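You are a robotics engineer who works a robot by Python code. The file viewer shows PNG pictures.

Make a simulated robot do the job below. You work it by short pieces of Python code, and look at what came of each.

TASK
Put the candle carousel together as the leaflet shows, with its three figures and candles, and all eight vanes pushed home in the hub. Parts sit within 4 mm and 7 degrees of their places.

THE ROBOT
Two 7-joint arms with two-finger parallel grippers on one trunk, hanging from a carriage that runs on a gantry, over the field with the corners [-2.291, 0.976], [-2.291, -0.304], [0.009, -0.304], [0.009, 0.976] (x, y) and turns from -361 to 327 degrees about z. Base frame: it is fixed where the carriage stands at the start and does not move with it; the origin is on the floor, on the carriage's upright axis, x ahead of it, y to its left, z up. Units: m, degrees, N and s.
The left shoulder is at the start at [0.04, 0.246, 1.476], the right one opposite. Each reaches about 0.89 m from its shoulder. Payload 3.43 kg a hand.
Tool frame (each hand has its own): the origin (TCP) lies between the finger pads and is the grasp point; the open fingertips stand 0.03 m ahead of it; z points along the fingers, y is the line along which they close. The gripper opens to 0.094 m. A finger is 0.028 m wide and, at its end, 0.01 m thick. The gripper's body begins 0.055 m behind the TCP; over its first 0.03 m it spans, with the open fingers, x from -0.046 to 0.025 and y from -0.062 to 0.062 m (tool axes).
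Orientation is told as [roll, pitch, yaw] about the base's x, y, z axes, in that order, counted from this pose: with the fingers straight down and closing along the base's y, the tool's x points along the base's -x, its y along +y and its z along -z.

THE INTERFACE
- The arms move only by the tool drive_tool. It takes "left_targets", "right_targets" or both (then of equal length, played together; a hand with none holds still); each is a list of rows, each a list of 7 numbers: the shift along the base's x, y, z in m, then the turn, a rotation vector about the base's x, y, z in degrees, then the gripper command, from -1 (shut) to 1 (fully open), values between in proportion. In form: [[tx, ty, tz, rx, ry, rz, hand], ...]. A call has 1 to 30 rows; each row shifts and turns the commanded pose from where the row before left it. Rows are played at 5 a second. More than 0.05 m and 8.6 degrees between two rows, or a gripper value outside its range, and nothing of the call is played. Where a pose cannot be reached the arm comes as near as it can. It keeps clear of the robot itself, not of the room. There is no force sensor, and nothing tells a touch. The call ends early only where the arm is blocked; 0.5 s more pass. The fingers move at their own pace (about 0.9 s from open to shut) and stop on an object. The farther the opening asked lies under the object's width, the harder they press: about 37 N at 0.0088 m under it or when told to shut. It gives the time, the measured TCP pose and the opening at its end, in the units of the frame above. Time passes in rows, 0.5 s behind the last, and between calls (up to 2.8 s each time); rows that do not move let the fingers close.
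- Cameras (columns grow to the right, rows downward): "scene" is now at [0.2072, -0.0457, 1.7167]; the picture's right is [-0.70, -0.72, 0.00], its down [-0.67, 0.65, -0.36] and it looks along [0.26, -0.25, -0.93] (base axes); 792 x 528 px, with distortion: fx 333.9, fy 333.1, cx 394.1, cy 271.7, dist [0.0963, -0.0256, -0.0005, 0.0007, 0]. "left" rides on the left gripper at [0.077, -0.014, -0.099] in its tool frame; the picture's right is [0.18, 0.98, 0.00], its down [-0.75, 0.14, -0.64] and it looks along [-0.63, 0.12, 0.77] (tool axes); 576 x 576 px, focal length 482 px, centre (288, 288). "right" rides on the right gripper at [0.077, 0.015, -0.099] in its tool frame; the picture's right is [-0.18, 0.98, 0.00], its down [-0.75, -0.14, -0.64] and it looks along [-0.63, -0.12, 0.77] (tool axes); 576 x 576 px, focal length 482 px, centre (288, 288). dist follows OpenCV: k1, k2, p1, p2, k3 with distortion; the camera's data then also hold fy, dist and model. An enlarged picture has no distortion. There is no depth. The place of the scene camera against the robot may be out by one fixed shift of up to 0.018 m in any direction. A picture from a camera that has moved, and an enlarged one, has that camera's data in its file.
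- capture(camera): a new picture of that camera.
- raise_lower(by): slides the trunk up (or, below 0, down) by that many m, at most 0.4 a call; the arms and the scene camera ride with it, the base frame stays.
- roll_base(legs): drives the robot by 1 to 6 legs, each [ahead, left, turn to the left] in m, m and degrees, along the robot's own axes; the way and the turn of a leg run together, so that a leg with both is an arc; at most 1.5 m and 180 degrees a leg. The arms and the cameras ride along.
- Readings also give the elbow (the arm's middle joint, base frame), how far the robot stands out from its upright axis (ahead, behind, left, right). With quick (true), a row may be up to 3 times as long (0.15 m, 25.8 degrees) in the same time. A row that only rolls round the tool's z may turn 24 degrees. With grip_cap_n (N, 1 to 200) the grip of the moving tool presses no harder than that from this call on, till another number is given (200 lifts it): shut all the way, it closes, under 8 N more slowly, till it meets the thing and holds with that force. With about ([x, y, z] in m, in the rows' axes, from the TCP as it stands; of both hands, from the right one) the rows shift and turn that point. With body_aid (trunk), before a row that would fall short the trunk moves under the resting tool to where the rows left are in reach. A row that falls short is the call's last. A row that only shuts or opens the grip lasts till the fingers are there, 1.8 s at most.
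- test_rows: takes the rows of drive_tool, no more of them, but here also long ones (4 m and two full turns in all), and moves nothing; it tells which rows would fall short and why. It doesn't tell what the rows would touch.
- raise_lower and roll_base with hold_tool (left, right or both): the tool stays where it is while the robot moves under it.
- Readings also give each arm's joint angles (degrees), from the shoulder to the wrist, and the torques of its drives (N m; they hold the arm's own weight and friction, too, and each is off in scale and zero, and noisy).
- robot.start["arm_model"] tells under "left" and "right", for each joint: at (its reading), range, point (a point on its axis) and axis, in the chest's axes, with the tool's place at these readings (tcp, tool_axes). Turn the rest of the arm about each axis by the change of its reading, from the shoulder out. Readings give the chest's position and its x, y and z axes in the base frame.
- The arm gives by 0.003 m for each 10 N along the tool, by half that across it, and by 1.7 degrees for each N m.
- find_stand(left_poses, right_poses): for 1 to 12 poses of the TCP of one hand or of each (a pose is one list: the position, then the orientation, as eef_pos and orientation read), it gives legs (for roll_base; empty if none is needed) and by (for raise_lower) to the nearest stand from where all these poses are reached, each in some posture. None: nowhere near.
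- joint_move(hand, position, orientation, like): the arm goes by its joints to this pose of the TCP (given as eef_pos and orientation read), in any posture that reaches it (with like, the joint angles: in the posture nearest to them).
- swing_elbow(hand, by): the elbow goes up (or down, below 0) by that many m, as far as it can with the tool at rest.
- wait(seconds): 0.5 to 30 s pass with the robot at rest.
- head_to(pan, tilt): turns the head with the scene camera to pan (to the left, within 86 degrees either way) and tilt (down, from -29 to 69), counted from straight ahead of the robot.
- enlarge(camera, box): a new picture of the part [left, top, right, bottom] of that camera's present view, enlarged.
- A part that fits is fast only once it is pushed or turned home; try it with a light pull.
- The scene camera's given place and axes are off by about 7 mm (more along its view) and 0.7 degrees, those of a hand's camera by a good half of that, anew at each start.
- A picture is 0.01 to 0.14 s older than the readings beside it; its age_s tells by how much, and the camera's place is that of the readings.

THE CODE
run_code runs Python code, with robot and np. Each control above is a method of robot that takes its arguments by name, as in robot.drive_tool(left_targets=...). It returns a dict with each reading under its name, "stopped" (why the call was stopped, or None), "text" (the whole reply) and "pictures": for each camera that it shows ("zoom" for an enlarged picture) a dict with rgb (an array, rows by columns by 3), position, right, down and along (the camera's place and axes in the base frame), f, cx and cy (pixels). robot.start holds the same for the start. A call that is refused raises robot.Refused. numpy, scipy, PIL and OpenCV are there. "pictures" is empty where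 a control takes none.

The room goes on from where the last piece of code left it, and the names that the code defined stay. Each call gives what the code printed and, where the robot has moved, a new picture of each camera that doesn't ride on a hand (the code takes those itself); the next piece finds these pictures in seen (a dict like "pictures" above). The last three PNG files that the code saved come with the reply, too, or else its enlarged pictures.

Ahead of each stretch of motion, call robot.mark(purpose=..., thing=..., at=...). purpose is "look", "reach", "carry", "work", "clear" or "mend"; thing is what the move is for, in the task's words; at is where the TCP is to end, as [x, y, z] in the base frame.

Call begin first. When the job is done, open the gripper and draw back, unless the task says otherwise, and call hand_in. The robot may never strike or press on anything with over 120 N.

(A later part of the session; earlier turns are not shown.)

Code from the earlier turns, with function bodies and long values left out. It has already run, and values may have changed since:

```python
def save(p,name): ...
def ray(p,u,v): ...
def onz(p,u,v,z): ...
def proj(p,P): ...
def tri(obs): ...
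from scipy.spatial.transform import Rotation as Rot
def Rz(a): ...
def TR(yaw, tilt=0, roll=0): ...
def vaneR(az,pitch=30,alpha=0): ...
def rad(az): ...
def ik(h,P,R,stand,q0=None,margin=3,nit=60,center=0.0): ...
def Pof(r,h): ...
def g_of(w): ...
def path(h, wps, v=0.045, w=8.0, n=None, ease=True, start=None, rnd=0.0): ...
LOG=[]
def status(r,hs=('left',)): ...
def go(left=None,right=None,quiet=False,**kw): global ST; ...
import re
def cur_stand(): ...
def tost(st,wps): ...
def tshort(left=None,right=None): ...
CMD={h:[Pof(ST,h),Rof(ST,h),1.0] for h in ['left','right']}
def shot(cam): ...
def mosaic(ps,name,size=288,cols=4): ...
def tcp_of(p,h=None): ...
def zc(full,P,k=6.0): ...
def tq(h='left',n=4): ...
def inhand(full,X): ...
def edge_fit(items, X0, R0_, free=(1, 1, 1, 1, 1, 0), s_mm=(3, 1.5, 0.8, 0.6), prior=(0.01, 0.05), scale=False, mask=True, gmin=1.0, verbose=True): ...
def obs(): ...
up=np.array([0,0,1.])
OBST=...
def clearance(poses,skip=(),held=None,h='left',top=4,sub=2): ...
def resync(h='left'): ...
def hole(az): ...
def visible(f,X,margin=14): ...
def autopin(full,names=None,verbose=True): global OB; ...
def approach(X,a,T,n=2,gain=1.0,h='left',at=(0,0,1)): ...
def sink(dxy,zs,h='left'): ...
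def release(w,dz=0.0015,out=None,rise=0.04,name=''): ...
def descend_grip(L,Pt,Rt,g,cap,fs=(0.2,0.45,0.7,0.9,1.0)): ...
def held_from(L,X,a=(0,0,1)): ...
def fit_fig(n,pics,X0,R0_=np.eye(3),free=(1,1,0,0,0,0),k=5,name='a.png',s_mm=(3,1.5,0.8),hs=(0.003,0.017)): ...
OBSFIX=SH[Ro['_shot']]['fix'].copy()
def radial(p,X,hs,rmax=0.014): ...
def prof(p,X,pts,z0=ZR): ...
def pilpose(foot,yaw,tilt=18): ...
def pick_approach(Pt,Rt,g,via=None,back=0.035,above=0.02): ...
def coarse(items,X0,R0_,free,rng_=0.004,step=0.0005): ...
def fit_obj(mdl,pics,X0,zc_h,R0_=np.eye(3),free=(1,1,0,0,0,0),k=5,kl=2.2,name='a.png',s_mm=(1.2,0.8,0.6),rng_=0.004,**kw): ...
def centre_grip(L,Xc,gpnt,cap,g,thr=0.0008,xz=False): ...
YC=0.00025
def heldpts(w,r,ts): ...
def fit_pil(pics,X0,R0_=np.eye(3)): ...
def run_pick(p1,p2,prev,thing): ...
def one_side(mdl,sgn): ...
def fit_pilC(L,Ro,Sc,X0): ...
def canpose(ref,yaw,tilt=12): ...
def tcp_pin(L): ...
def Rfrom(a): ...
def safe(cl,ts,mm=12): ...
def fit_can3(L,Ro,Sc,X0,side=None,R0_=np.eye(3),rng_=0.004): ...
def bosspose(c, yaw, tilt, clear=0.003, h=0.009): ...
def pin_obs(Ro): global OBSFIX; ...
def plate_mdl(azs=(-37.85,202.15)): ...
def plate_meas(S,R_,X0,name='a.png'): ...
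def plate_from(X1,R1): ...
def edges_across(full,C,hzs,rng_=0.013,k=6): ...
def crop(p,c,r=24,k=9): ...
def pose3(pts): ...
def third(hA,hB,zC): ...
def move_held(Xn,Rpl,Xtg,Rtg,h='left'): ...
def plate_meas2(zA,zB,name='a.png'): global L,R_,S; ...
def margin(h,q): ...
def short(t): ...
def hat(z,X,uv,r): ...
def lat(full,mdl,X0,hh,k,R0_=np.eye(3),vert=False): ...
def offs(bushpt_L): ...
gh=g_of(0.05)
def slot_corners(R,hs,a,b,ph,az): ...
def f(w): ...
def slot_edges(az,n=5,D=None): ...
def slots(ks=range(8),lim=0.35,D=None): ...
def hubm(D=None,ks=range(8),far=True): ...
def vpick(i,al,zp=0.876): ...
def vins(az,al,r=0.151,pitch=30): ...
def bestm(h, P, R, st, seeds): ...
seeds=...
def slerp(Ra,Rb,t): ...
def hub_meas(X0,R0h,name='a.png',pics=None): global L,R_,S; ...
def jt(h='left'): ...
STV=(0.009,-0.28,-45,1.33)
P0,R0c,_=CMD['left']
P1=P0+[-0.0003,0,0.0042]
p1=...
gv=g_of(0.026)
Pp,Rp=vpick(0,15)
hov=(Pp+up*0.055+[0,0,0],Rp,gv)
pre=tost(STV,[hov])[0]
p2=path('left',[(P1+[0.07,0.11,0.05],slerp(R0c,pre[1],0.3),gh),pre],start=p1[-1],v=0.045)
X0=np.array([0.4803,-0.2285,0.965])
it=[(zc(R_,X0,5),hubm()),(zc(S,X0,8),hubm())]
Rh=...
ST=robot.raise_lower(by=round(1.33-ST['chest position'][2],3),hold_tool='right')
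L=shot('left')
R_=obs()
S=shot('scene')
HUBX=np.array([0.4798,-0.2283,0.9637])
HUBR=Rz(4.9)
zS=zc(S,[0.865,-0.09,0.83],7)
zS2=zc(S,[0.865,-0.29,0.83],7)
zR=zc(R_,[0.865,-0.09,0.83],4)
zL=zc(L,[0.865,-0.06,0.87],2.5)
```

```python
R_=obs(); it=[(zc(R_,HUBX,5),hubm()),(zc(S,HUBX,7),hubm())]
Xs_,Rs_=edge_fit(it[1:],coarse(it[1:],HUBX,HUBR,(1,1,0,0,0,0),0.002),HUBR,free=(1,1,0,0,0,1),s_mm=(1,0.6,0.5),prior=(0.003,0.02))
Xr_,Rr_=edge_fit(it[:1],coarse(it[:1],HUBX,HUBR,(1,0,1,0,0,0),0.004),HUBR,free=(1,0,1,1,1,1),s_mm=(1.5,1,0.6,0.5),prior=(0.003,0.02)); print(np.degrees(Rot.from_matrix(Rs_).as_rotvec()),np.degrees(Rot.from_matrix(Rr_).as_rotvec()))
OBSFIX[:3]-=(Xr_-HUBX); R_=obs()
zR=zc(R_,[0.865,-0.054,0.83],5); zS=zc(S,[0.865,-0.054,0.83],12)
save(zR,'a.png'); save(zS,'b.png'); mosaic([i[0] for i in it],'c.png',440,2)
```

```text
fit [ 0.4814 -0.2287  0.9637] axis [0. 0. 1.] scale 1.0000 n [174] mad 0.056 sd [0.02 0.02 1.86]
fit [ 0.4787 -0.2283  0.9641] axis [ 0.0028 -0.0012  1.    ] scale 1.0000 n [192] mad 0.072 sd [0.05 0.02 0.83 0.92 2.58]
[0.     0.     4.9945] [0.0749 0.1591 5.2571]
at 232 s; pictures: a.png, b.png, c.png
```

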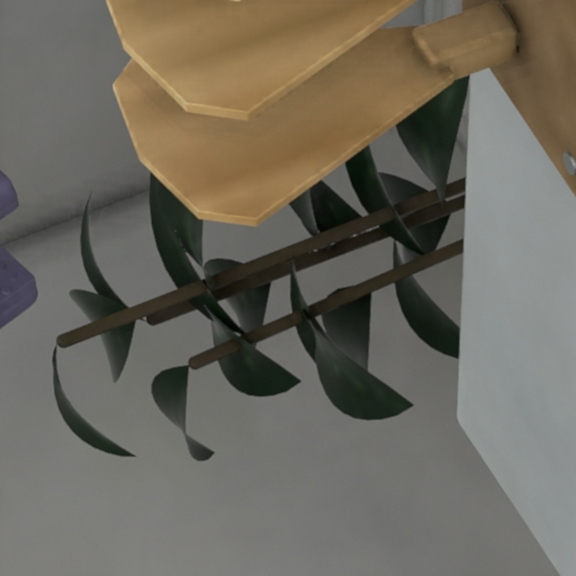

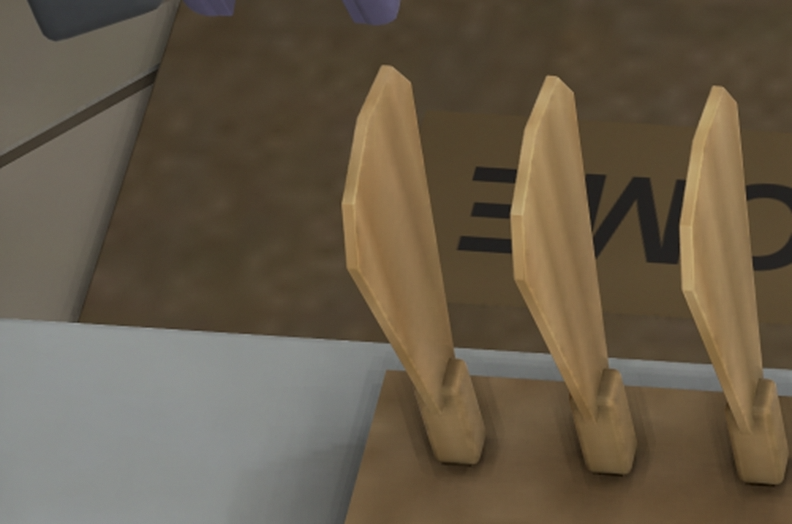

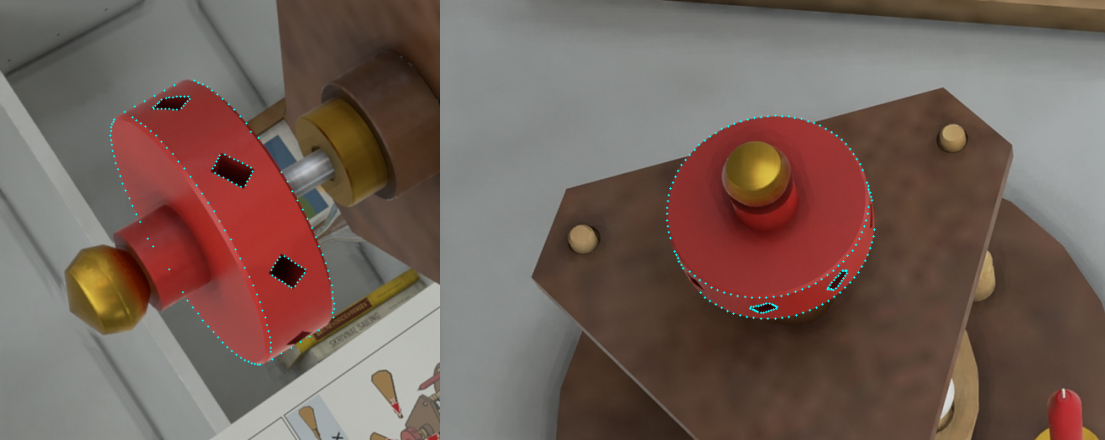

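```python
HUBX=np.array([0.4803,-0.2287,0.965])
pts=dict(apex=((141,160),(368,116)),ntop=((199,213),(354,205)),nwide=((254,219),(358,270)),ftop=((116,87),(401,72)),shank_top_near=((436,67),(443,408)),shank_bot_near=((516,50),(480,462)))
for k,(a_,b_) in pts.items():
    X_,res=tri([(zR,*a_),(zS,*b_)]); print(k,np.round(X_,4),res)
def ony(p,u,v,y):
    d=ray(p,u,v); o=p['position']; return o+d*(y-o[1])/d[1]
print('shank bottom',onz(zS,440,462,0.7605),onz(zS,480,462,0.7605))
zL=zc(L,[0.865,-0.054,0.885],4); save(zL,'a.png')
```

```text
apex [ 0.864  -0.0585  0.8775] [array([-6.5, -4.9]), array([-3.3,  7.6])]
ntop [ 0.8427 -0.0586  0.8717] [array([-3.8, -2.9]), array([-1.9,  4.5])]
nwide [ 0.8351 -0.0583  0.8589] [array([-2. , -1.5]), array([-1. ,  2.4])]
ftop [ 0.8839 -0.0613  0.8725] [array([-4.8, -3.7]), array([-2.5,  5.4])]
shank_top_near [ 0.8574 -0.0579  0.7864] [array([2.2, 1.8]), array([ 1.1, -2.7])]
shank_bot_near [ 0.8538 -0.0624  0.7656] [array([-7.6, -6.2]), array([-3.5,  9.2])]
shank bottom [ 0.8601 -0.0504  0.7605] [ 0.861  -0.0608  0.7605]
at 232 s; pictures: a.png
```

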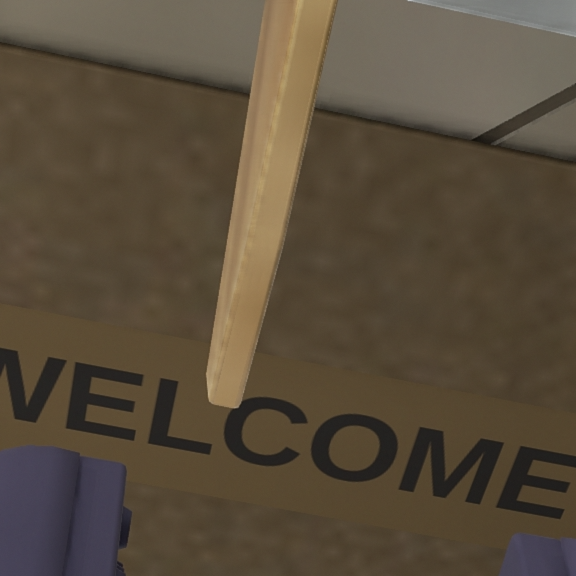

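```python
AL=8; ZP=0.865; XV=0.866; HZ=0.965; CEN=np.array([0.4803,-0.2287,0])
def vpick(i,al=None,zp=None):
    R=TR(0,AL if al is None else al); return np.array([XV,-0.0555-0.04*i,zp or ZP])-R[:,2]*0.019,R
def vins(az,r=0.14,al=None,pitch=30):
    R=vaneR(az,pitch,AL if al is None else al); return CEN+rad(az)*r+up*HZ-R[:,2]*0.019,R
for az in (42,50,57):
    res=[]
    for i in (0,4,7):
        Pp,Rp=vpick(i); Pi,Ri=vins(az,0.175); Ph_,_=vins(az,0.14)
        w=[(Pp+up*0.05,Rp,0),(Pp,Rp,0),(Pp+up*0.04,Rp,0),((Pp+Pi)/2+[0,0.02,0.07],slerp(Rp,Ri,0.5),0),(Pi,Ri,0),(Ph_,Ri,0),(Pi,Ri,0)]
        res.append(short(tshort(w)))
    print(az,res)
for i in (0,7): print(np.round(ik('left',*vpick(i),cur_stand(),ST['left_joint angles'])[0]))
```

```text
42 ['row 5 (row 5: joint 3 at its end (1 is at the shoulder); short by 0.13 m and 46.0 degrees; another posture of the arm reaches the ', 'row 4, 5, 6, 7 (row 4: joint 4, 6 at its end (1 is at the shoulder); short by 0.019 m and 5.0 degrees; another posture of the arm ', 'row 2, 4, 5, 6, 7 (row 2: the arm is stretched; short by 0.017 m and 0.0 degrees; another posture of the arm reaches the last pose']
50 ['ok', 'ok', 'row 2, 4, 5, 6, 7 (row 2: the arm is stretched; short by 0.017 m and 0.0 degrees; another posture of the arm reaches the last pose']
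57 ['ok', 'ok', 'row 2, 5, 6, 7 (row 2: the arm is stretched; short by 0.017 m and 0.0 degrees; another posture of the arm reaches the last pose)']
[ 52.  51.   7.   5. -40. -54.  35.]
[ 63.  25.   9.   5.   0. -63.  19.]
at 232 s; pictures: scene
```

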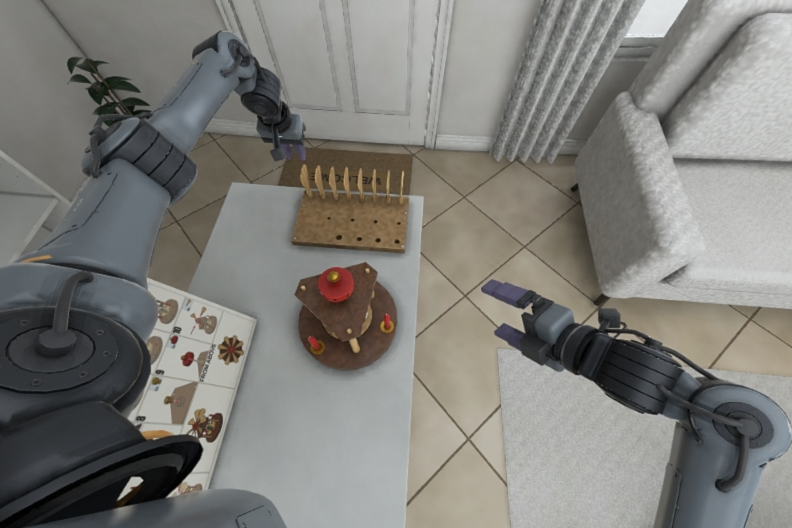

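```python
cs=cur_stand(); print(cs)
seedsP=[[31,32,46,38,1,-66,-10],[51,31,-4,31,-20,-65,40],[40,60,-20,37,-60,-35,80]]
for st in [cs,(cs[0],cs[1],-45,1.28),(cs[0],cs[1],-52,1.33),(cs[0],cs[1],-52,1.29),(cs[0],-0.26,-52,1.29)]:
    for al in (8,11,14):
        pk=[[round(ik('left',*vpick(i,al),st,np.array(q,float))[0][3]) for q in seedsP[1:]] for i in (0,7)]
        print(np.round(st,3),al,'j4',pk,'ins',{az:[round(bestm('left',*vins(az,r,al),st,seeds)[0]) for r in (0.14,0.175)] for az in (43,50,57)})
```

```text
(0.0057, -0.2809, -44.9, 1.3328)
[  0.006  -0.281 -44.9     1.333] 8 j4 [[22, 5], [5, 5]] ins {43: [12, 4], 50: [17, 11], 57: [22, 16]}
[  0.006  -0.281 -44.9     1.333] 11 j4 [[30, 5], [12, 9]] ins {43: [15, 8], 50: [21, 15], 57: [25, 18]}
[  0.006  -0.281 -44.9     1.333] 14 j4 [[36, 19], [25, 7]] ins {43: [19, 12], 50: [24, 18], 57: [17, 21]}
[  0.006  -0.281 -45.      1.28 ] 8 j4 [[34, 5], [24, 6]] ins {43: [14, 7], 50: [18, 13], 57: [19, 14]}
[  0.006  -0.281 -45.      1.28 ] 11 j4 [[39, 20], [32, 6]] ins {43: [17, 11], 50: [20, 15], 57: [8, 16]}
[  0.006  -0.281 -45.      1.28 ] 14 j4 [[44, 32], [39, 17]] ins {43: [20, 14], 50: [23, 17], 57: [7, 13]}
[  0.006  -0.281 -52.      1.33 ] 8 j4 [[30, 5], [28, 5]] ins {43: [11, 4], 50: [14, 8], 57: [15, 9]}
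[  0.006  -0.281 -52.      1.33 ] 11 j4 [[36, 16], [35, 10]] ins {43: [14, 8], 50: [16, 10], 57: [17, 11]}
[  0.006  -0.281 -52.      1.33 ] 14 j4 [[41, 31], [40, 23]] ins {43: [17, 11], 50: [18, 12], 57: [7, 13]}
[  0.006  -0.281 -52.      1.29 ] 8 j4 [[37, 12], [37, 8]] ins {43: [11, 6], 50: [10, 6], 57: [7, 3]}
[  0.006  -0.281 -52.      1.29 ] 11 j4 [[43, 28], [42, 20]] ins {43: [12, 8], 50: [11, 6], 57: [7, 4]}
[  0.006  -0.281 -52.      1.29 ] 14 j4 [[47, 39], [47, 30]] ins {43: [13, 9], 50: [11, 7], 57: [8, 6]}
[  0.006  -0.26  -52.      1.29 ] 8 j4 [[39, 17], [34, 5]] ins {43: [13, 8], 50: [14, 9], 57: [6, 7]}
[  0.006  -0.26  -52.      1.29 ] 11 j4 [[44, 31], [40, 16]] ins {43: [15, 11], 50: [16, 10], 57: [6, 8]}
[  0.006  -0.26  -52.      1.29 ] 14 j4 [[49, 41], [45, 27]] ins {43: [17, 12], 50: [7, 11], 57: [6, 7]}
at 232 s; pictures: none, as the robot has not moved
```

```python
AL=13; XO=-0.006
def vpick(i,al=None,zp=None):
    R=TR(0,AL if al is None else al); return np.array([XV,-0.0555-0.04*i,zp or ZP])-R@[XO,0,0.019],R
def vins(az,r=0.14,al=None,pitch=30):
    R=vaneR(az,pitch,AL if al is None else al); return CEN+rad(az)*r+up*HZ-R@[XO,0,0.019],R
# triangulate corners of vanes 1 and 2 between hand and scene cameras
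zL1=zc(L,[0.865,-0.0955,0.87],3); zL2=zc(L,[0.865,-0.1355,0.865],3); zS=zc(S,[0.865,-0.1155,0.84],12)
mosaic([zL1,zL2],'a.png',576,2); save(zS,'b.png')
```

```text
at 232 s; pictures: a.png, b.png
```

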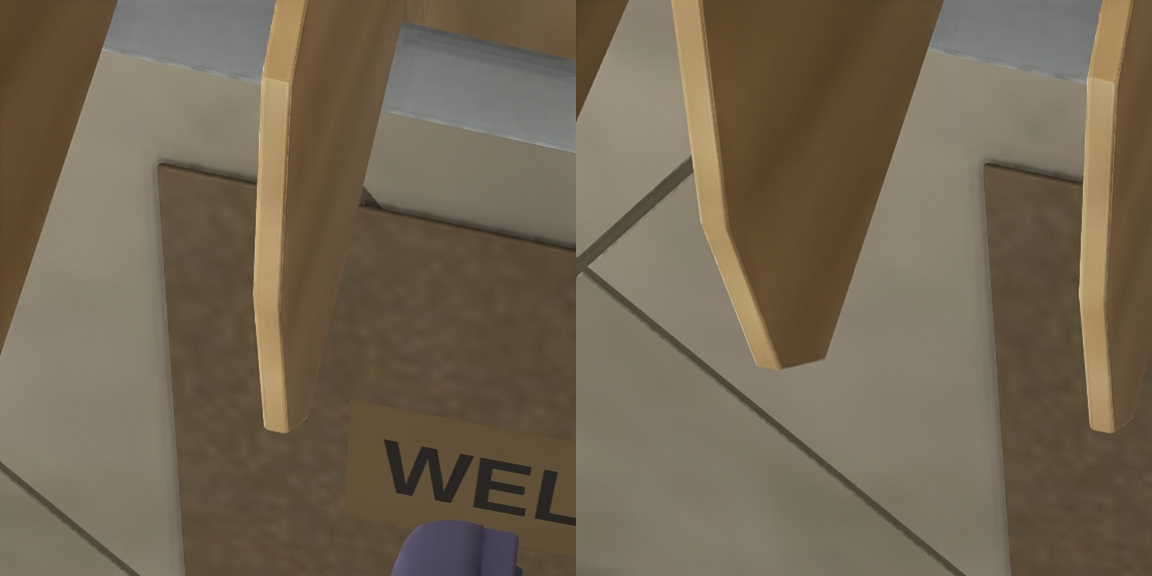

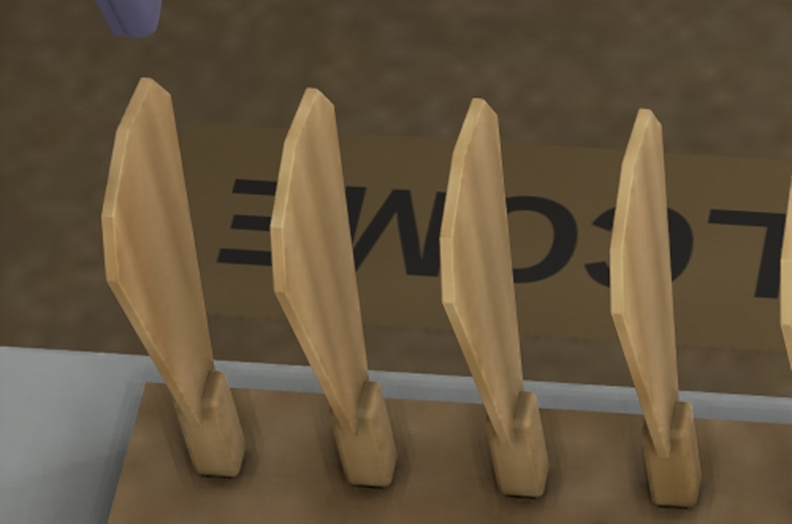

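```python
pts=[('v1 ntop',(zL1,277,79),(zS,277,227)),('v1 apex',(zL1,267,295),(zS,289,140)),('v1 ftop',(zL1,277,431),(zS,313,90)),('v2 apex',(zL2,138,222),(zS,459,150)),('v2 ftop',(zL2,193,368),(zS,479,100))]
for k,a_,b_ in pts:
    X_,res=tri([a_,b_]); print(k,np.round(X_,4),res)
for k,uv in (('v0 nwide',(112,277)),('v0 ntop',(108,217)),('v0 apex',(121,130)),('v0 ftop',(148,79))): print(k,ony(zS,*uv,-0.0555))
print('v1 nwide',[ (zz,onz(zS,279,289,zz)) for zz in (0.855,0.858)])
print('shank feet',[onz(zS,*uv,0.7605) for uv in ((199,474),(239,477),(348,484),(389,487),(500,494),(541,496),(654,504),(696,506))])
```

```text
v1 ntop [ 0.8458 -0.0967  0.87  ] [array([-0.4,  0.7]), array([-0.2,  0.3])]
v1 apex [ 0.8671 -0.0968  0.8761] [array([-0.4,  0.8]), array([-0.1,  0.4])]
v1 ftop [ 0.8908 -0.0967  0.8693] [array([ 1.3, -4.6]), array([ 0.4, -2.6])]
v2 apex [ 0.8668 -0.1373  0.8767] [array([-0.1,  0.4]), array([-0. ,  0.2])]
v2 ftop [ 0.8893 -0.1373  0.8709] [array([ 0.9, -4.6]), array([ 0.3, -2.5])]
v0 nwide [ 0.8399 -0.0555  0.8563]
v0 ntop [ 0.8483 -0.0555  0.8673]
v0 apex [ 0.8699 -0.0555  0.8733]
v0 ftop [ 0.893  -0.0555  0.8665]
v1 nwide [(0.855, array([ 0.8406, -0.0951,  0.855 ])), (0.858, array([ 0.8379, -0.0962,  0.858 ]))]
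shank feet [array([ 0.8605, -0.0501,  0.7605]), array([ 0.8604, -0.0607,  0.7605]), array([ 0.8604, -0.0894,  0.7605]), array([ 0.8603, -0.1001,  0.7605]), array([ 0.8604, -0.1292,  0.7605]), array([ 0.8606, -0.1399,  0.7605]), array([ 0.8603, -0.1695,  0.7605]), array([ 0.8606, -0.1804,  0.7605])]
at 232 s; pictures: none, as the robot has not moved
```

```python
VD=dict(t=0.0033,out=[(0.009,0.022),(0.028,0.097),(0.0215,0.1095),(0.0,0.116)])
def seg(a,b,n,m=0.1):
    a=np.array(a,float); b=np.array(b,float); t=np.linspace(m,1-m,n)[:,None]; return a+(b-a)*t,np.tile((b-a)/np.linalg.norm(b-a),(n,1))
def fixed(segs):
    P=np.vstack([s[0] for s in segs]); T=np.vstack([s[1] for s in segs]); return lambda X,R,p:(P,T)
def vane_top():
    o=VD['out']; pts=[(-o[1][0],o[1][1]),(-o[2][0],o[2][1]),o[3],o[2]]; S_=[]
    for sg in (-1,1):
        for a,b in zip(pts[:-1],pts[1:]): S_.append(seg((a[0],sg*VD['t']/2,a[1]),(b[0],sg*VD['t']/2,b[1]),8))
    S_.append(seg((o[2][0],-0.0012,o[2][1]),(o[2][0],0.0012,o[2][1]),4))
    return fixed(S_)
def vane_in_rack(L,i,name='a.png'):
    X0=np.array([0.867,-0.0565-0.04*i,0.7605]); z=zc(L,X0+up*0.11,2.6); it=[(z,vane_top())]
    X1=coarse(it,X0,np.eye(3),(0,1,0,0,0,0),0.005)
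    X,R=edge_fit(it,X1,np.eye(3),free=(1,1,0,0,0,1),s_mm=(1.2,0.7,0.5),prior=(0.004,0.05)); print('yaw',np.degrees(Rot.from_matrix(R).as_rotvec()[2]))
    Pb_,_=vane_top()(X,R,z); z['_ov']=[proj(z,X+Pb_@R.T)]
    mosaic([z],name,576,1); return X,R
Xv,Rv=vane_in_rack(L,0); print(tcp_of(L)[0],Pof(ST,'left'))
```

```text
fit [ 0.8683 -0.0558  0.7605] axis [0. 0. 1.] scale 1.0000 n [49] mad 0.118 sd [0.16 0.04 2.64]
yaw -0.07505357912947641
[ 0.8606 -0.0521  0.9519] [ 0.861  -0.0525  0.951 ]
at 232 s; pictures: a.png
```

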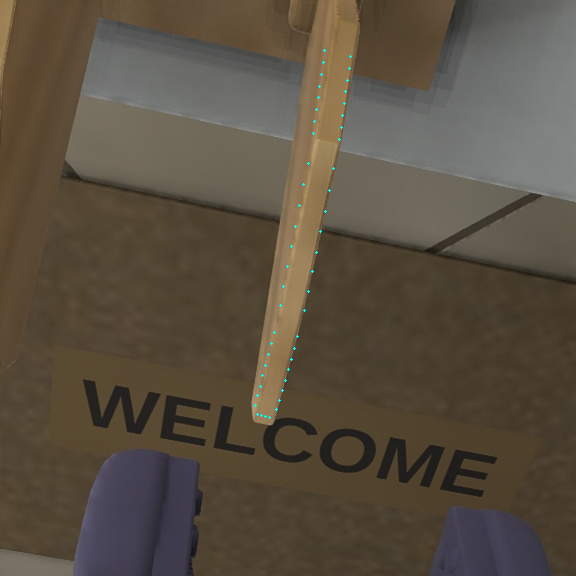

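```python
VD['t']=0.003; XV=0.867
def vane_grip_pose(Xv,yaw=0):
    R=TR(yaw,AL); return np.array([Xv[0],Xv[1],ZP])-R@[XO,YC,0.019],R
Pt,Rt=vane_grip_pose([0.8675,Xv[1]]); P_,R__=tcp_of(L); d_=Pt-P_; P0=CMD['left'][0].copy(); Rn=Rt@R__.T@CMD['left'][1]
rows=[(P0+d_*[min(1,2*f),min(1,2*f),f],Rn,gv) for f in (0.2,0.45,0.7,0.9,1.0)]
print(d_,tshort(rows)); go(rows)
L=shot('left'); save(L,'b.png'); Xv,Rv=vane_in_rack(L,0); print(inhand(L,Xv+up*0.1045))
```

```text
[-0.0033 -0.004  -0.0698] every row is in reach
left pos [ 0.8562 -0.0568  0.8795] ori [-0.3, -13.0, 0.0] open 0.0261 err mm [-1.4 -0.5 -2.2] rot err [-0.24 -0.03 -0.05] q [47.0, 55.7, -26.4, 17.7, -59.3, -26.7, 72.4] elbow [0.519, -0.0602, 1.2139] chest z 1.3327 t 233.4
fit [ 0.8682 -0.0562  0.7605] axis [0. 0. 1.] scale 1.0000 n [52] mad 0.083 sd [0.17 0.05 2.81]
yaw -1.6610640645678756
[-0.0088  0.0001  0.0153]
at 233 s; pictures: scene, b.png, a.png
```

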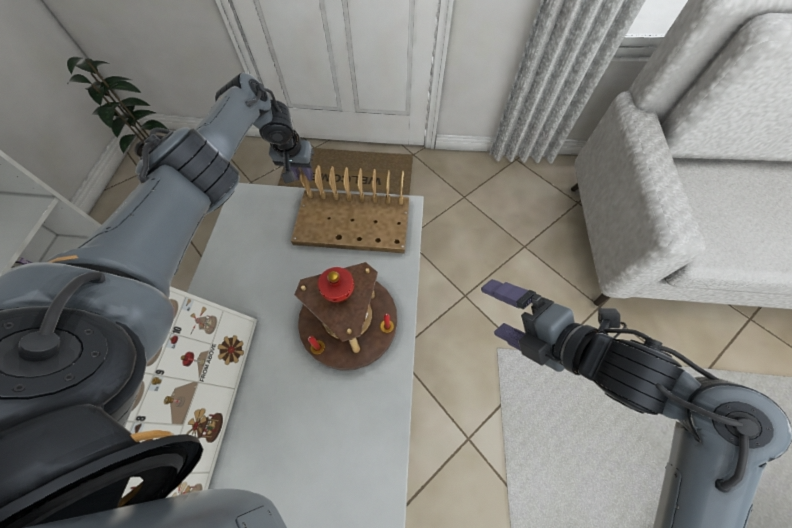

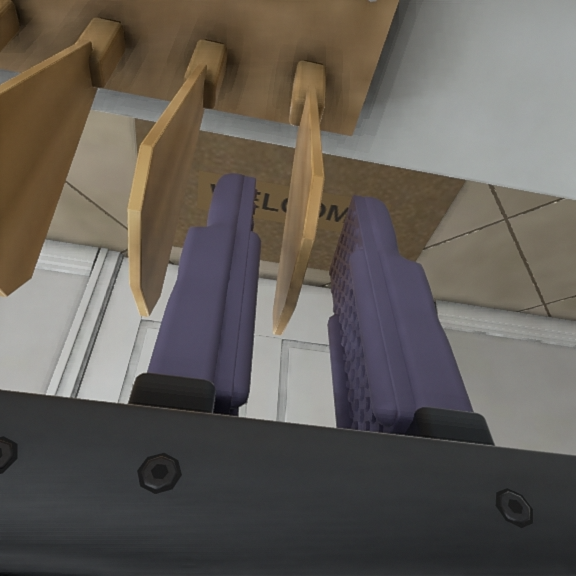

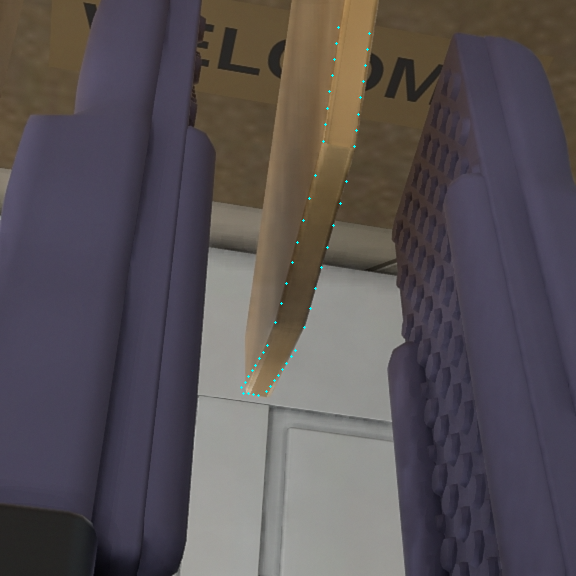

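```python
P0,Rn,_=CMD['left']; P1=P0+[0.001,0,0.003]
go([(P1,Rn,gv),(P1,Rn,-1)],grip_cap_n=35); tq(n=2)
L=shot('left'); S=shot('scene'); autopin(S); save(L,'a.png'); mosaic([zc(L,[0.867,-0.056,0.77],5),zc(S,[0.867,-0.056,0.82],10)],'b.png',528,2)
```

```text
left pos [ 0.8582 -0.0555  0.8829] ori [-0.1, -13.1, 0.0] open 0.0022 err mm [-0.4  0.8 -1.8] rot err [-0.04 -0.13 -0.  ] q [47.8, 55.7, -26.4, 17.2, -59.5, -27.3, 72.0] elbow [0.5206, -0.0603, 1.2176] chest z 1.3328 t 234.3
[0.8562, -0.0568, 0.8795] [12.31, 16.52, 4.53, 4.58, 0.54, 0.23, -0.04]
[0.8582, -0.0555, 0.8829] [11.99, 14.55, 4.35, 4.63, 0.31, 0.51, -0.03]
scene pin ['kB', 'kC', 's1', 's2', 's3', 's4'] [-0.19  1.01  0.29] [-0.06   0.019 -0.021] res 0.29
at 234 s; pictures: scene, a.png, b.png
```

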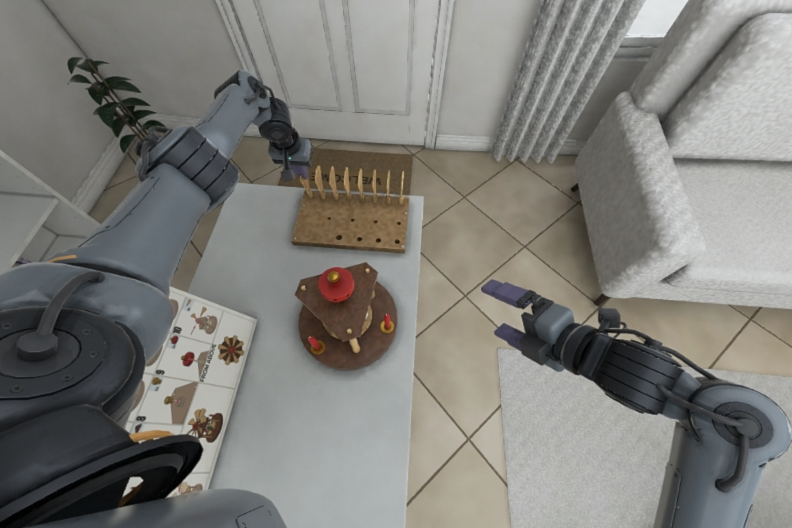

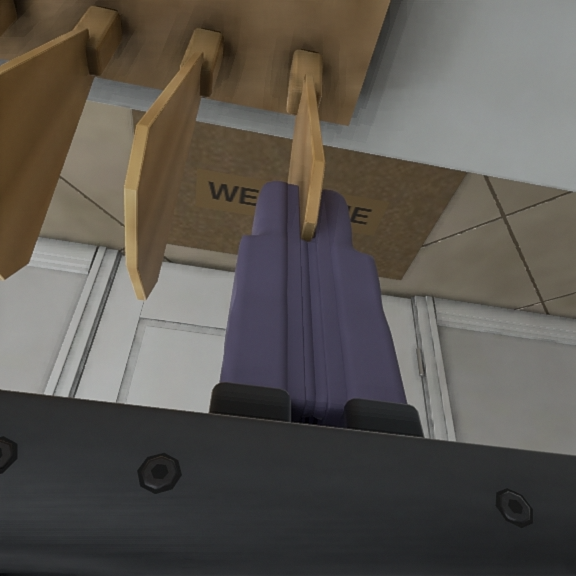

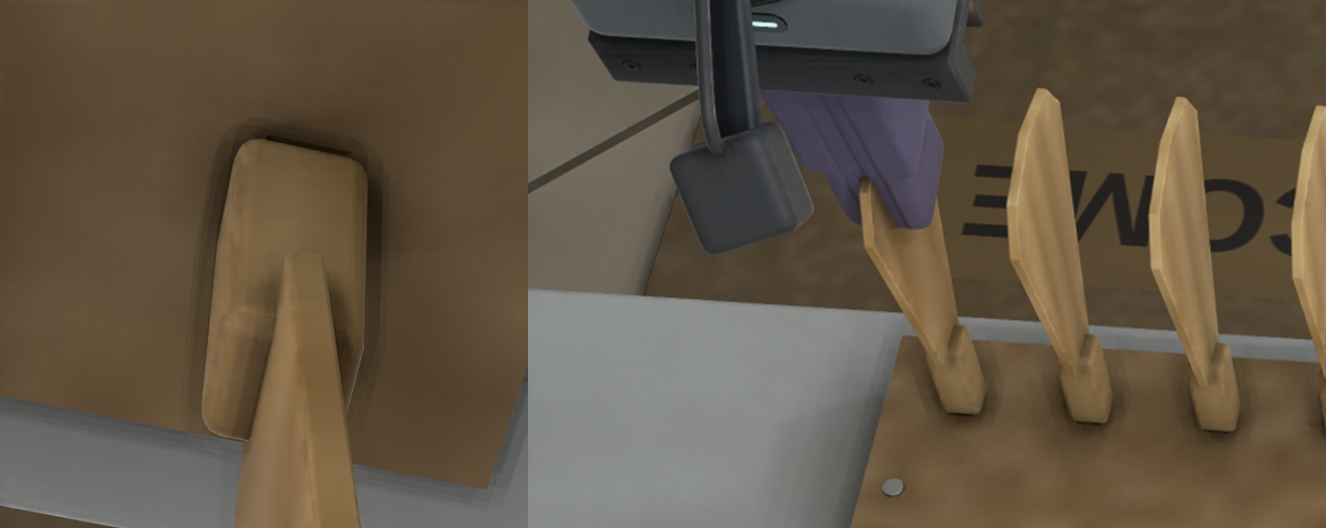

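```python
def set_rack(first):
    for k in [k for k in OBST if re.match(r'v\d_',k)]: OBST.pop(k)
    for i in range(first,8):
        for j,(dx,zt) in enumerate(((-0.024,0.868),(-0.012,0.874),(0,0.877),(0.012,0.874),(0.024,0.868))): OBST[f'v{i}_{j}']=(0.867+dx,-0.056-0.04*i,0.005,zt)
set_rack(1)
P_,R__=tcp_of(L); Pm=(P_+Pof(ST,'left'))/2
HV=dict(p=R__.T@(np.array([0.867,-0.0552,0.7605])-Pm),R=R__.T@np.eye(3)); HV['p'][1]=YC; print(HV)
def vane_frame(az,pitch=30):
    # vane body axes (x width, y thickness, z toward the blade's end) when seated in the slot at az
    r=rad(az); w=rad(az+90)*np.cos(np.radians(pitch))+up*np.sin(np.radians(pitch)); x=-w; return np.stack([x,np.cross(r,x),r],1)
def vane_pts(HV,lt=0.02):
    b=[(x,0,h) for h,wd in ((0.0,0.006),(0.022,0.009),(0.04,0.0135),(0.06,0.0186),(0.08,0.0237),(0.097,0.028),(0.1095,0.0215)) for x in (-wd,0,wd)]+[(0,0,-lt),(0,0,-lt/2)]
    return dict(w=0.003,pts=[('vane',HV['p']+np.array(b)@HV['R'].T,0.003)])
def tool_for(Xv,Rv,HV): R=Rv@HV['R'].T; return Xv-R@HV['p'],R
def carry_path(Pi,Ri,az,lift=0.03):
    P0,R0c,_=CMD['left']; rows=[(P0+up*z,R0c,-1) for z in (0.004,0.014,lift)]
    Pm=Pi+rad(az)*0.03; A=P0+up*(lift+0.035)+[-0.01,0.008,0]
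    mid=(A+Pm)/2+[0.0,0.015,0.03]
    return rows+path('left',[(A,slerp(R0c,Ri,0.08),-1),(mid,slerp(R0c,Ri,0.55),-1),(Pm,Ri,-1),(Pi,Ri,-1)],start=rows[-1],v=0.04,w=8)
resync('left'); AZ=50.0
Pi,Ri=tool_for(HUBX+rad(AZ)*0.072,vane_frame(AZ),HV); print(Pi,vins(AZ,0.1765)[0],np.degrees(Rot.from_matrix(Ri@vins(AZ)[1].T).magnitude()))
p=carry_path(Pi,Ri,AZ); Ph_=Pi-rad(AZ)*0.04
print(len(p),short(tshort(p+[(Ph_,Ri,-1)])),clearance(p,held=vane_pts(HV),skip=('table','rack'),top=6,sub=3))
```

```text
{'p': array([0.0197, 0.0003, 0.1217]), 'R': array([[-0.9739, -0.001 , -0.2272],
       [-0.0012,  1.    ,  0.0007],
       [ 0.2272,  0.001 , -0.9739]])}
[ 0.6002 -0.0747  0.9695] [ 0.5981 -0.0747  0.9701] 0.1523470542267261
17 ok hubd 14 (vane, row 16); v1_2 16 (finger, row 0); v1_1 16 (finger, row 0); v1_0 18 (finger, row 0); v1_3 18 (finger, row 0); v1_4 26 (finger, row 0)
at 234 s; pictures: scene
```

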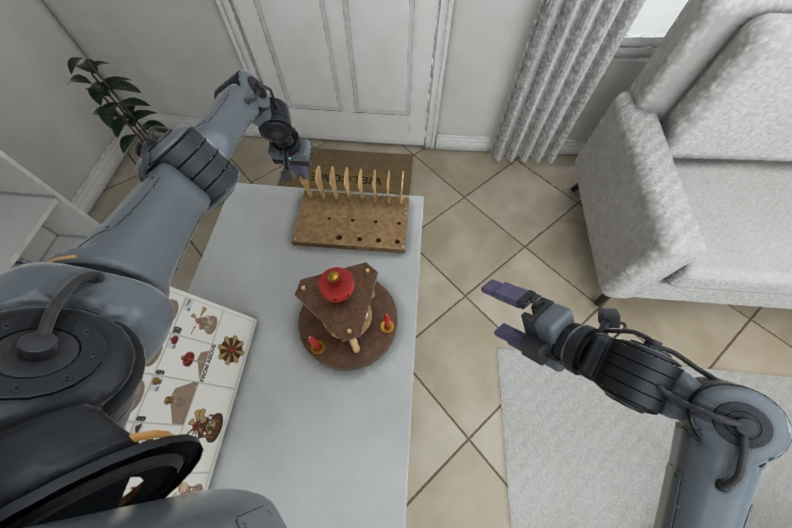

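```python
robot.mark(purpose='carry',thing='first vane',at=[float(x) for x in Ph_]); go(p[:3]); prest=p[3:]
L0=L; L=shot('left'); S=shot('scene'); autopin(S); R_=obs()
P_,R__=tcp_of(L); Xv=P_+R__@HV['p']
zL=zc(L,Xv,6); zS=zc(S,Xv,16); zR=zc(R_,Xv,10); mosaic([zL,zR],'a.png',576,2); save(zS,'b.png')
```

```text
left pos [ 0.8581 -0.054   0.9128] ori [-0.3, -13.1, 0.0] open 0.0019 err mm [-0.5  1.3 -0.7] rot err [-0.26  0.02 -0.09] q [44.3, 59.8, -25.1, 27.2, -65.2, -27.8, 79.9] elbow [0.513, -0.0349, 1.2207] chest z 1.3327 t 235.4
scene pin ['kB', 'kC', 's1', 's2', 's3', 's4'] [-0.11  0.91  0.45] [-0.038  0.027 -0.022] res 0.31
at 235 s; pictures: scene, a.png, b.png
```

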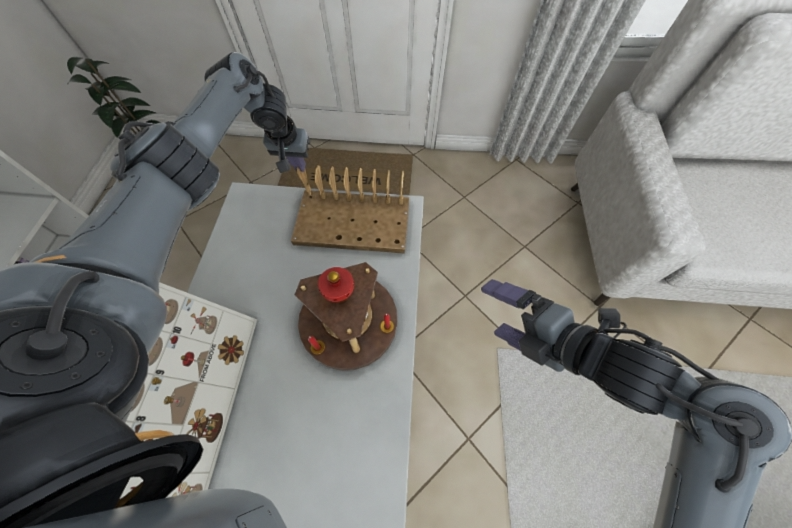

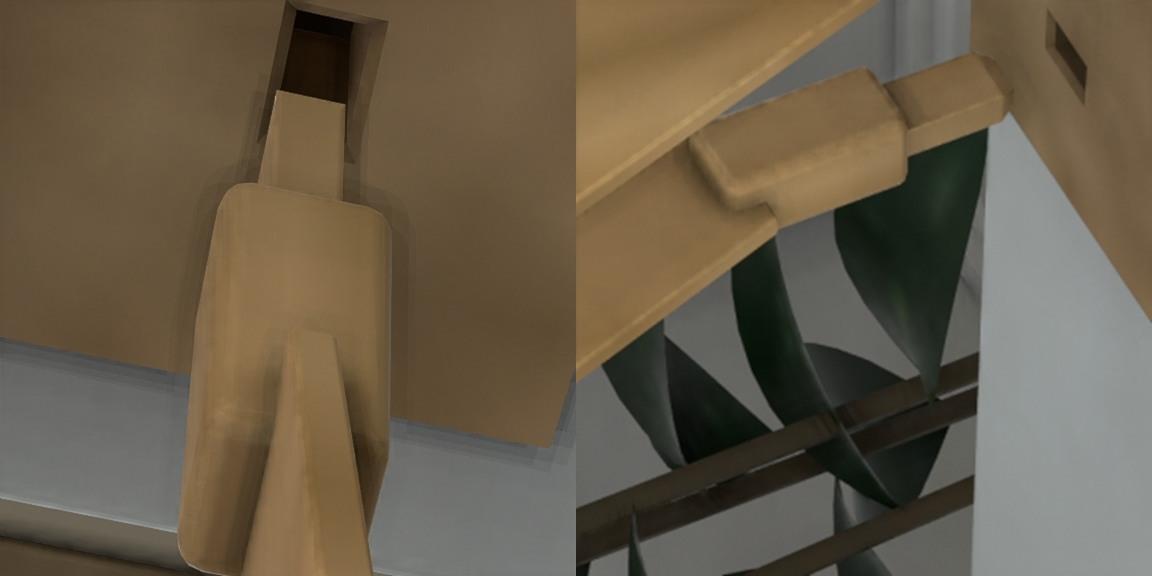

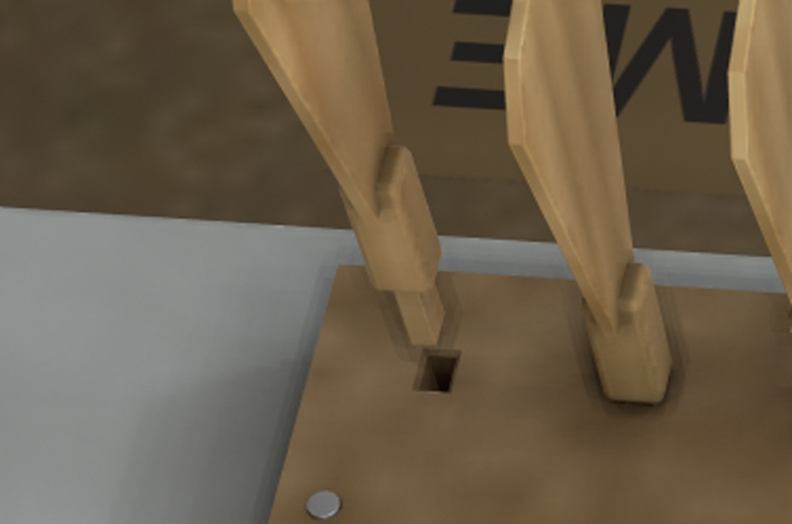

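```python
print(short(tshort(prest+[(Ph_,Ri,-1)])))
go(prest); L=shot('left'); S=shot('scene'); autopin(S); R_=obs()
P_,R__=tcp_of(L); Xv=P_+R__@HV['p']; print(Xv,HUBX+rad(AZ)*0.072)
zL=zc(L,Xv-rad(AZ)*0.02,3.5); zS=zc(S,Xv+rad(AZ)*0.02,6); zR=zc(R_,Xv+rad(AZ)*0.02,4); mosaic([zL,zR],'a.png',576,2); save(zS,'b.png'); save(L,'c.png')
```

```text
ok
left pos [ 0.6008 -0.0775  0.9708] ori [-82.6, 29.1, -25.4] open 0.0019 err mm [ 0.6 -2.8  1.3] rot err [-0.14 -0.04 -0.42] q [48.2, 78.3, -104.8, 53.6, -49.7, 106.2, 107.3] elbow [0.4841, 0.0491, 1.2617] chest z 1.333 t 240.3
scene pin ['kB', 'kC', 's1', 's3', 's4'] [-0.25  0.79  0.43] [-0.046  0.033 -0.015] res 0.32
[ 0.5265 -0.1737  0.9643] [ 0.5266 -0.1735  0.965 ]
at 240 s; pictures: scene, a.png, b.png, c.png
```

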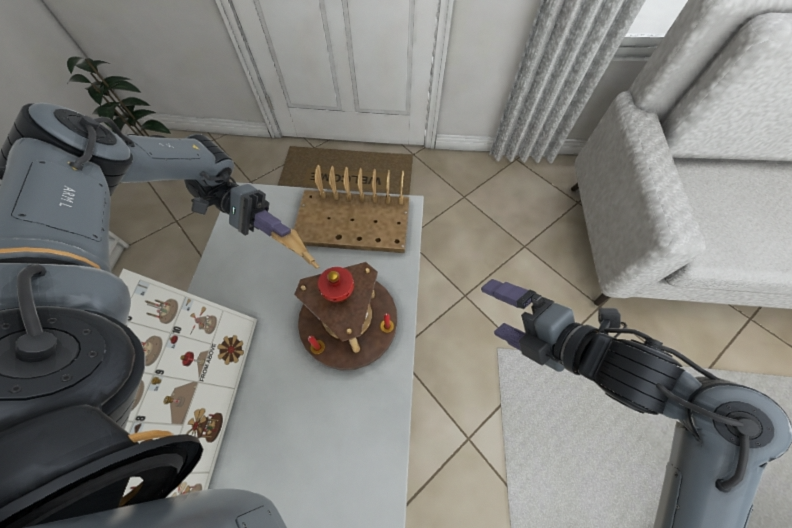

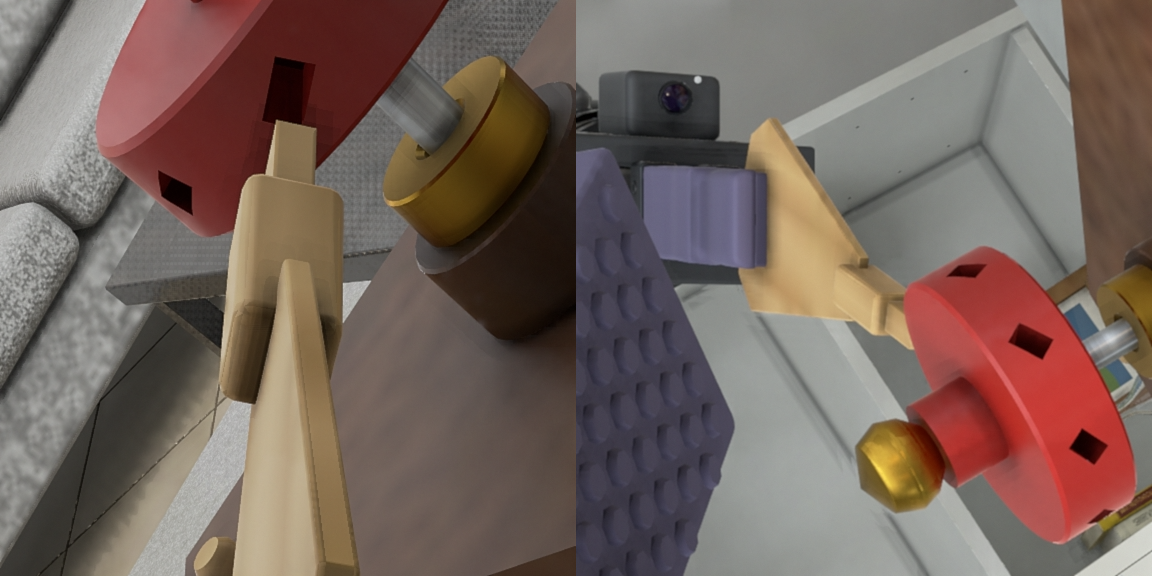

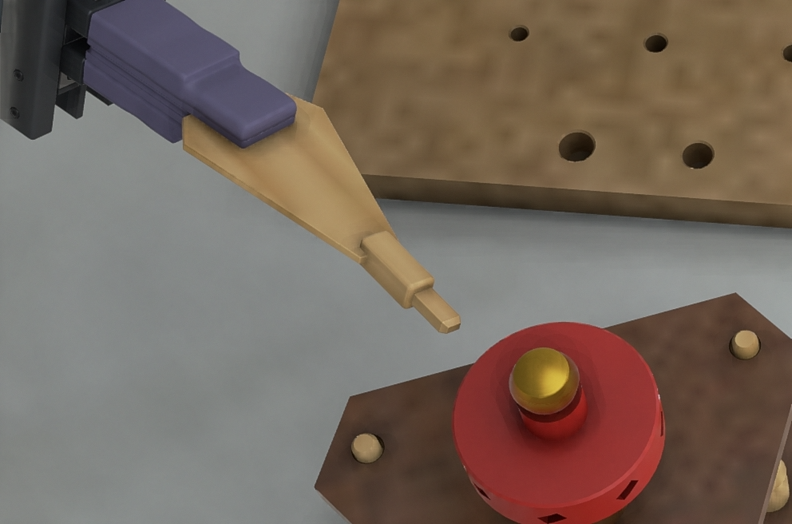

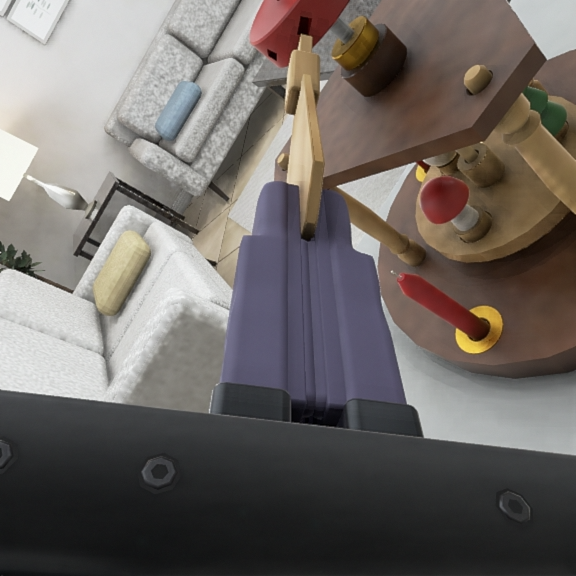

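```python
Rv=R__@HV['R']
def vane_wire(D):
    a,b,lt,tp,ta,tb=D['ta'],D['tb'],D['lt'],D['tp'],D['tipa'],D['tipb']; sx,sy,sl=D['sx'],D['sy'],D['sl']; S_=[]
    for i in (-1,1):
        for j in (-1,1):
            S_+=[seg((i*a,j*b,0),(i*a,j*b,-lt+tp),8,0),seg((i*a,j*b,-lt+tp),(i*ta,j*tb,-lt),3,0),seg((i*sx,j*sy,0),(i*sx,j*sy,sl),12,0)]
        for hh,u,v in ((-lt,ta,tb),(-lt+tp,a,b),(0,sx,sy),(sl,sx,sy)): S_+=[seg((i*u,-v,hh),(i*u,v,hh),5,0),seg((-u,i*v,hh),(u,i*v,hh),6,0)]
        o=D['out']
        for p1_,p2_ in zip(o[:-1],o[1:]): S_.append(seg((i*p1_[0],-D['t']/2,p1_[1]),(i*p2_[0],-D['t']/2,p2_[1]),14,0))
    return np.vstack([s[0] for s in S_])
VD.update(ta=0.004,tb=0.0025,lt=0.018,tp=0.003,tipa=0.0027,tipb=0.0013,sx=0.006,sy=0.0055,sl=0.03)
zS=zc(S,Xv+rad(AZ)*0.005,18); save(zS,'a.png'); zR=zc(R_,Xv+rad(AZ)*0.04,7); save(zR,'b.png')
zS2=zc(S,Xv+rad(AZ)*0.045,9); zS2['_ov']=[proj(zS2,Xv+vane_wire(VD)@Rv.T)]; mosaic([zS2],'c.png',528,1)
```

```text
at 240 s; pictures: a.png, b.png, c.png
```

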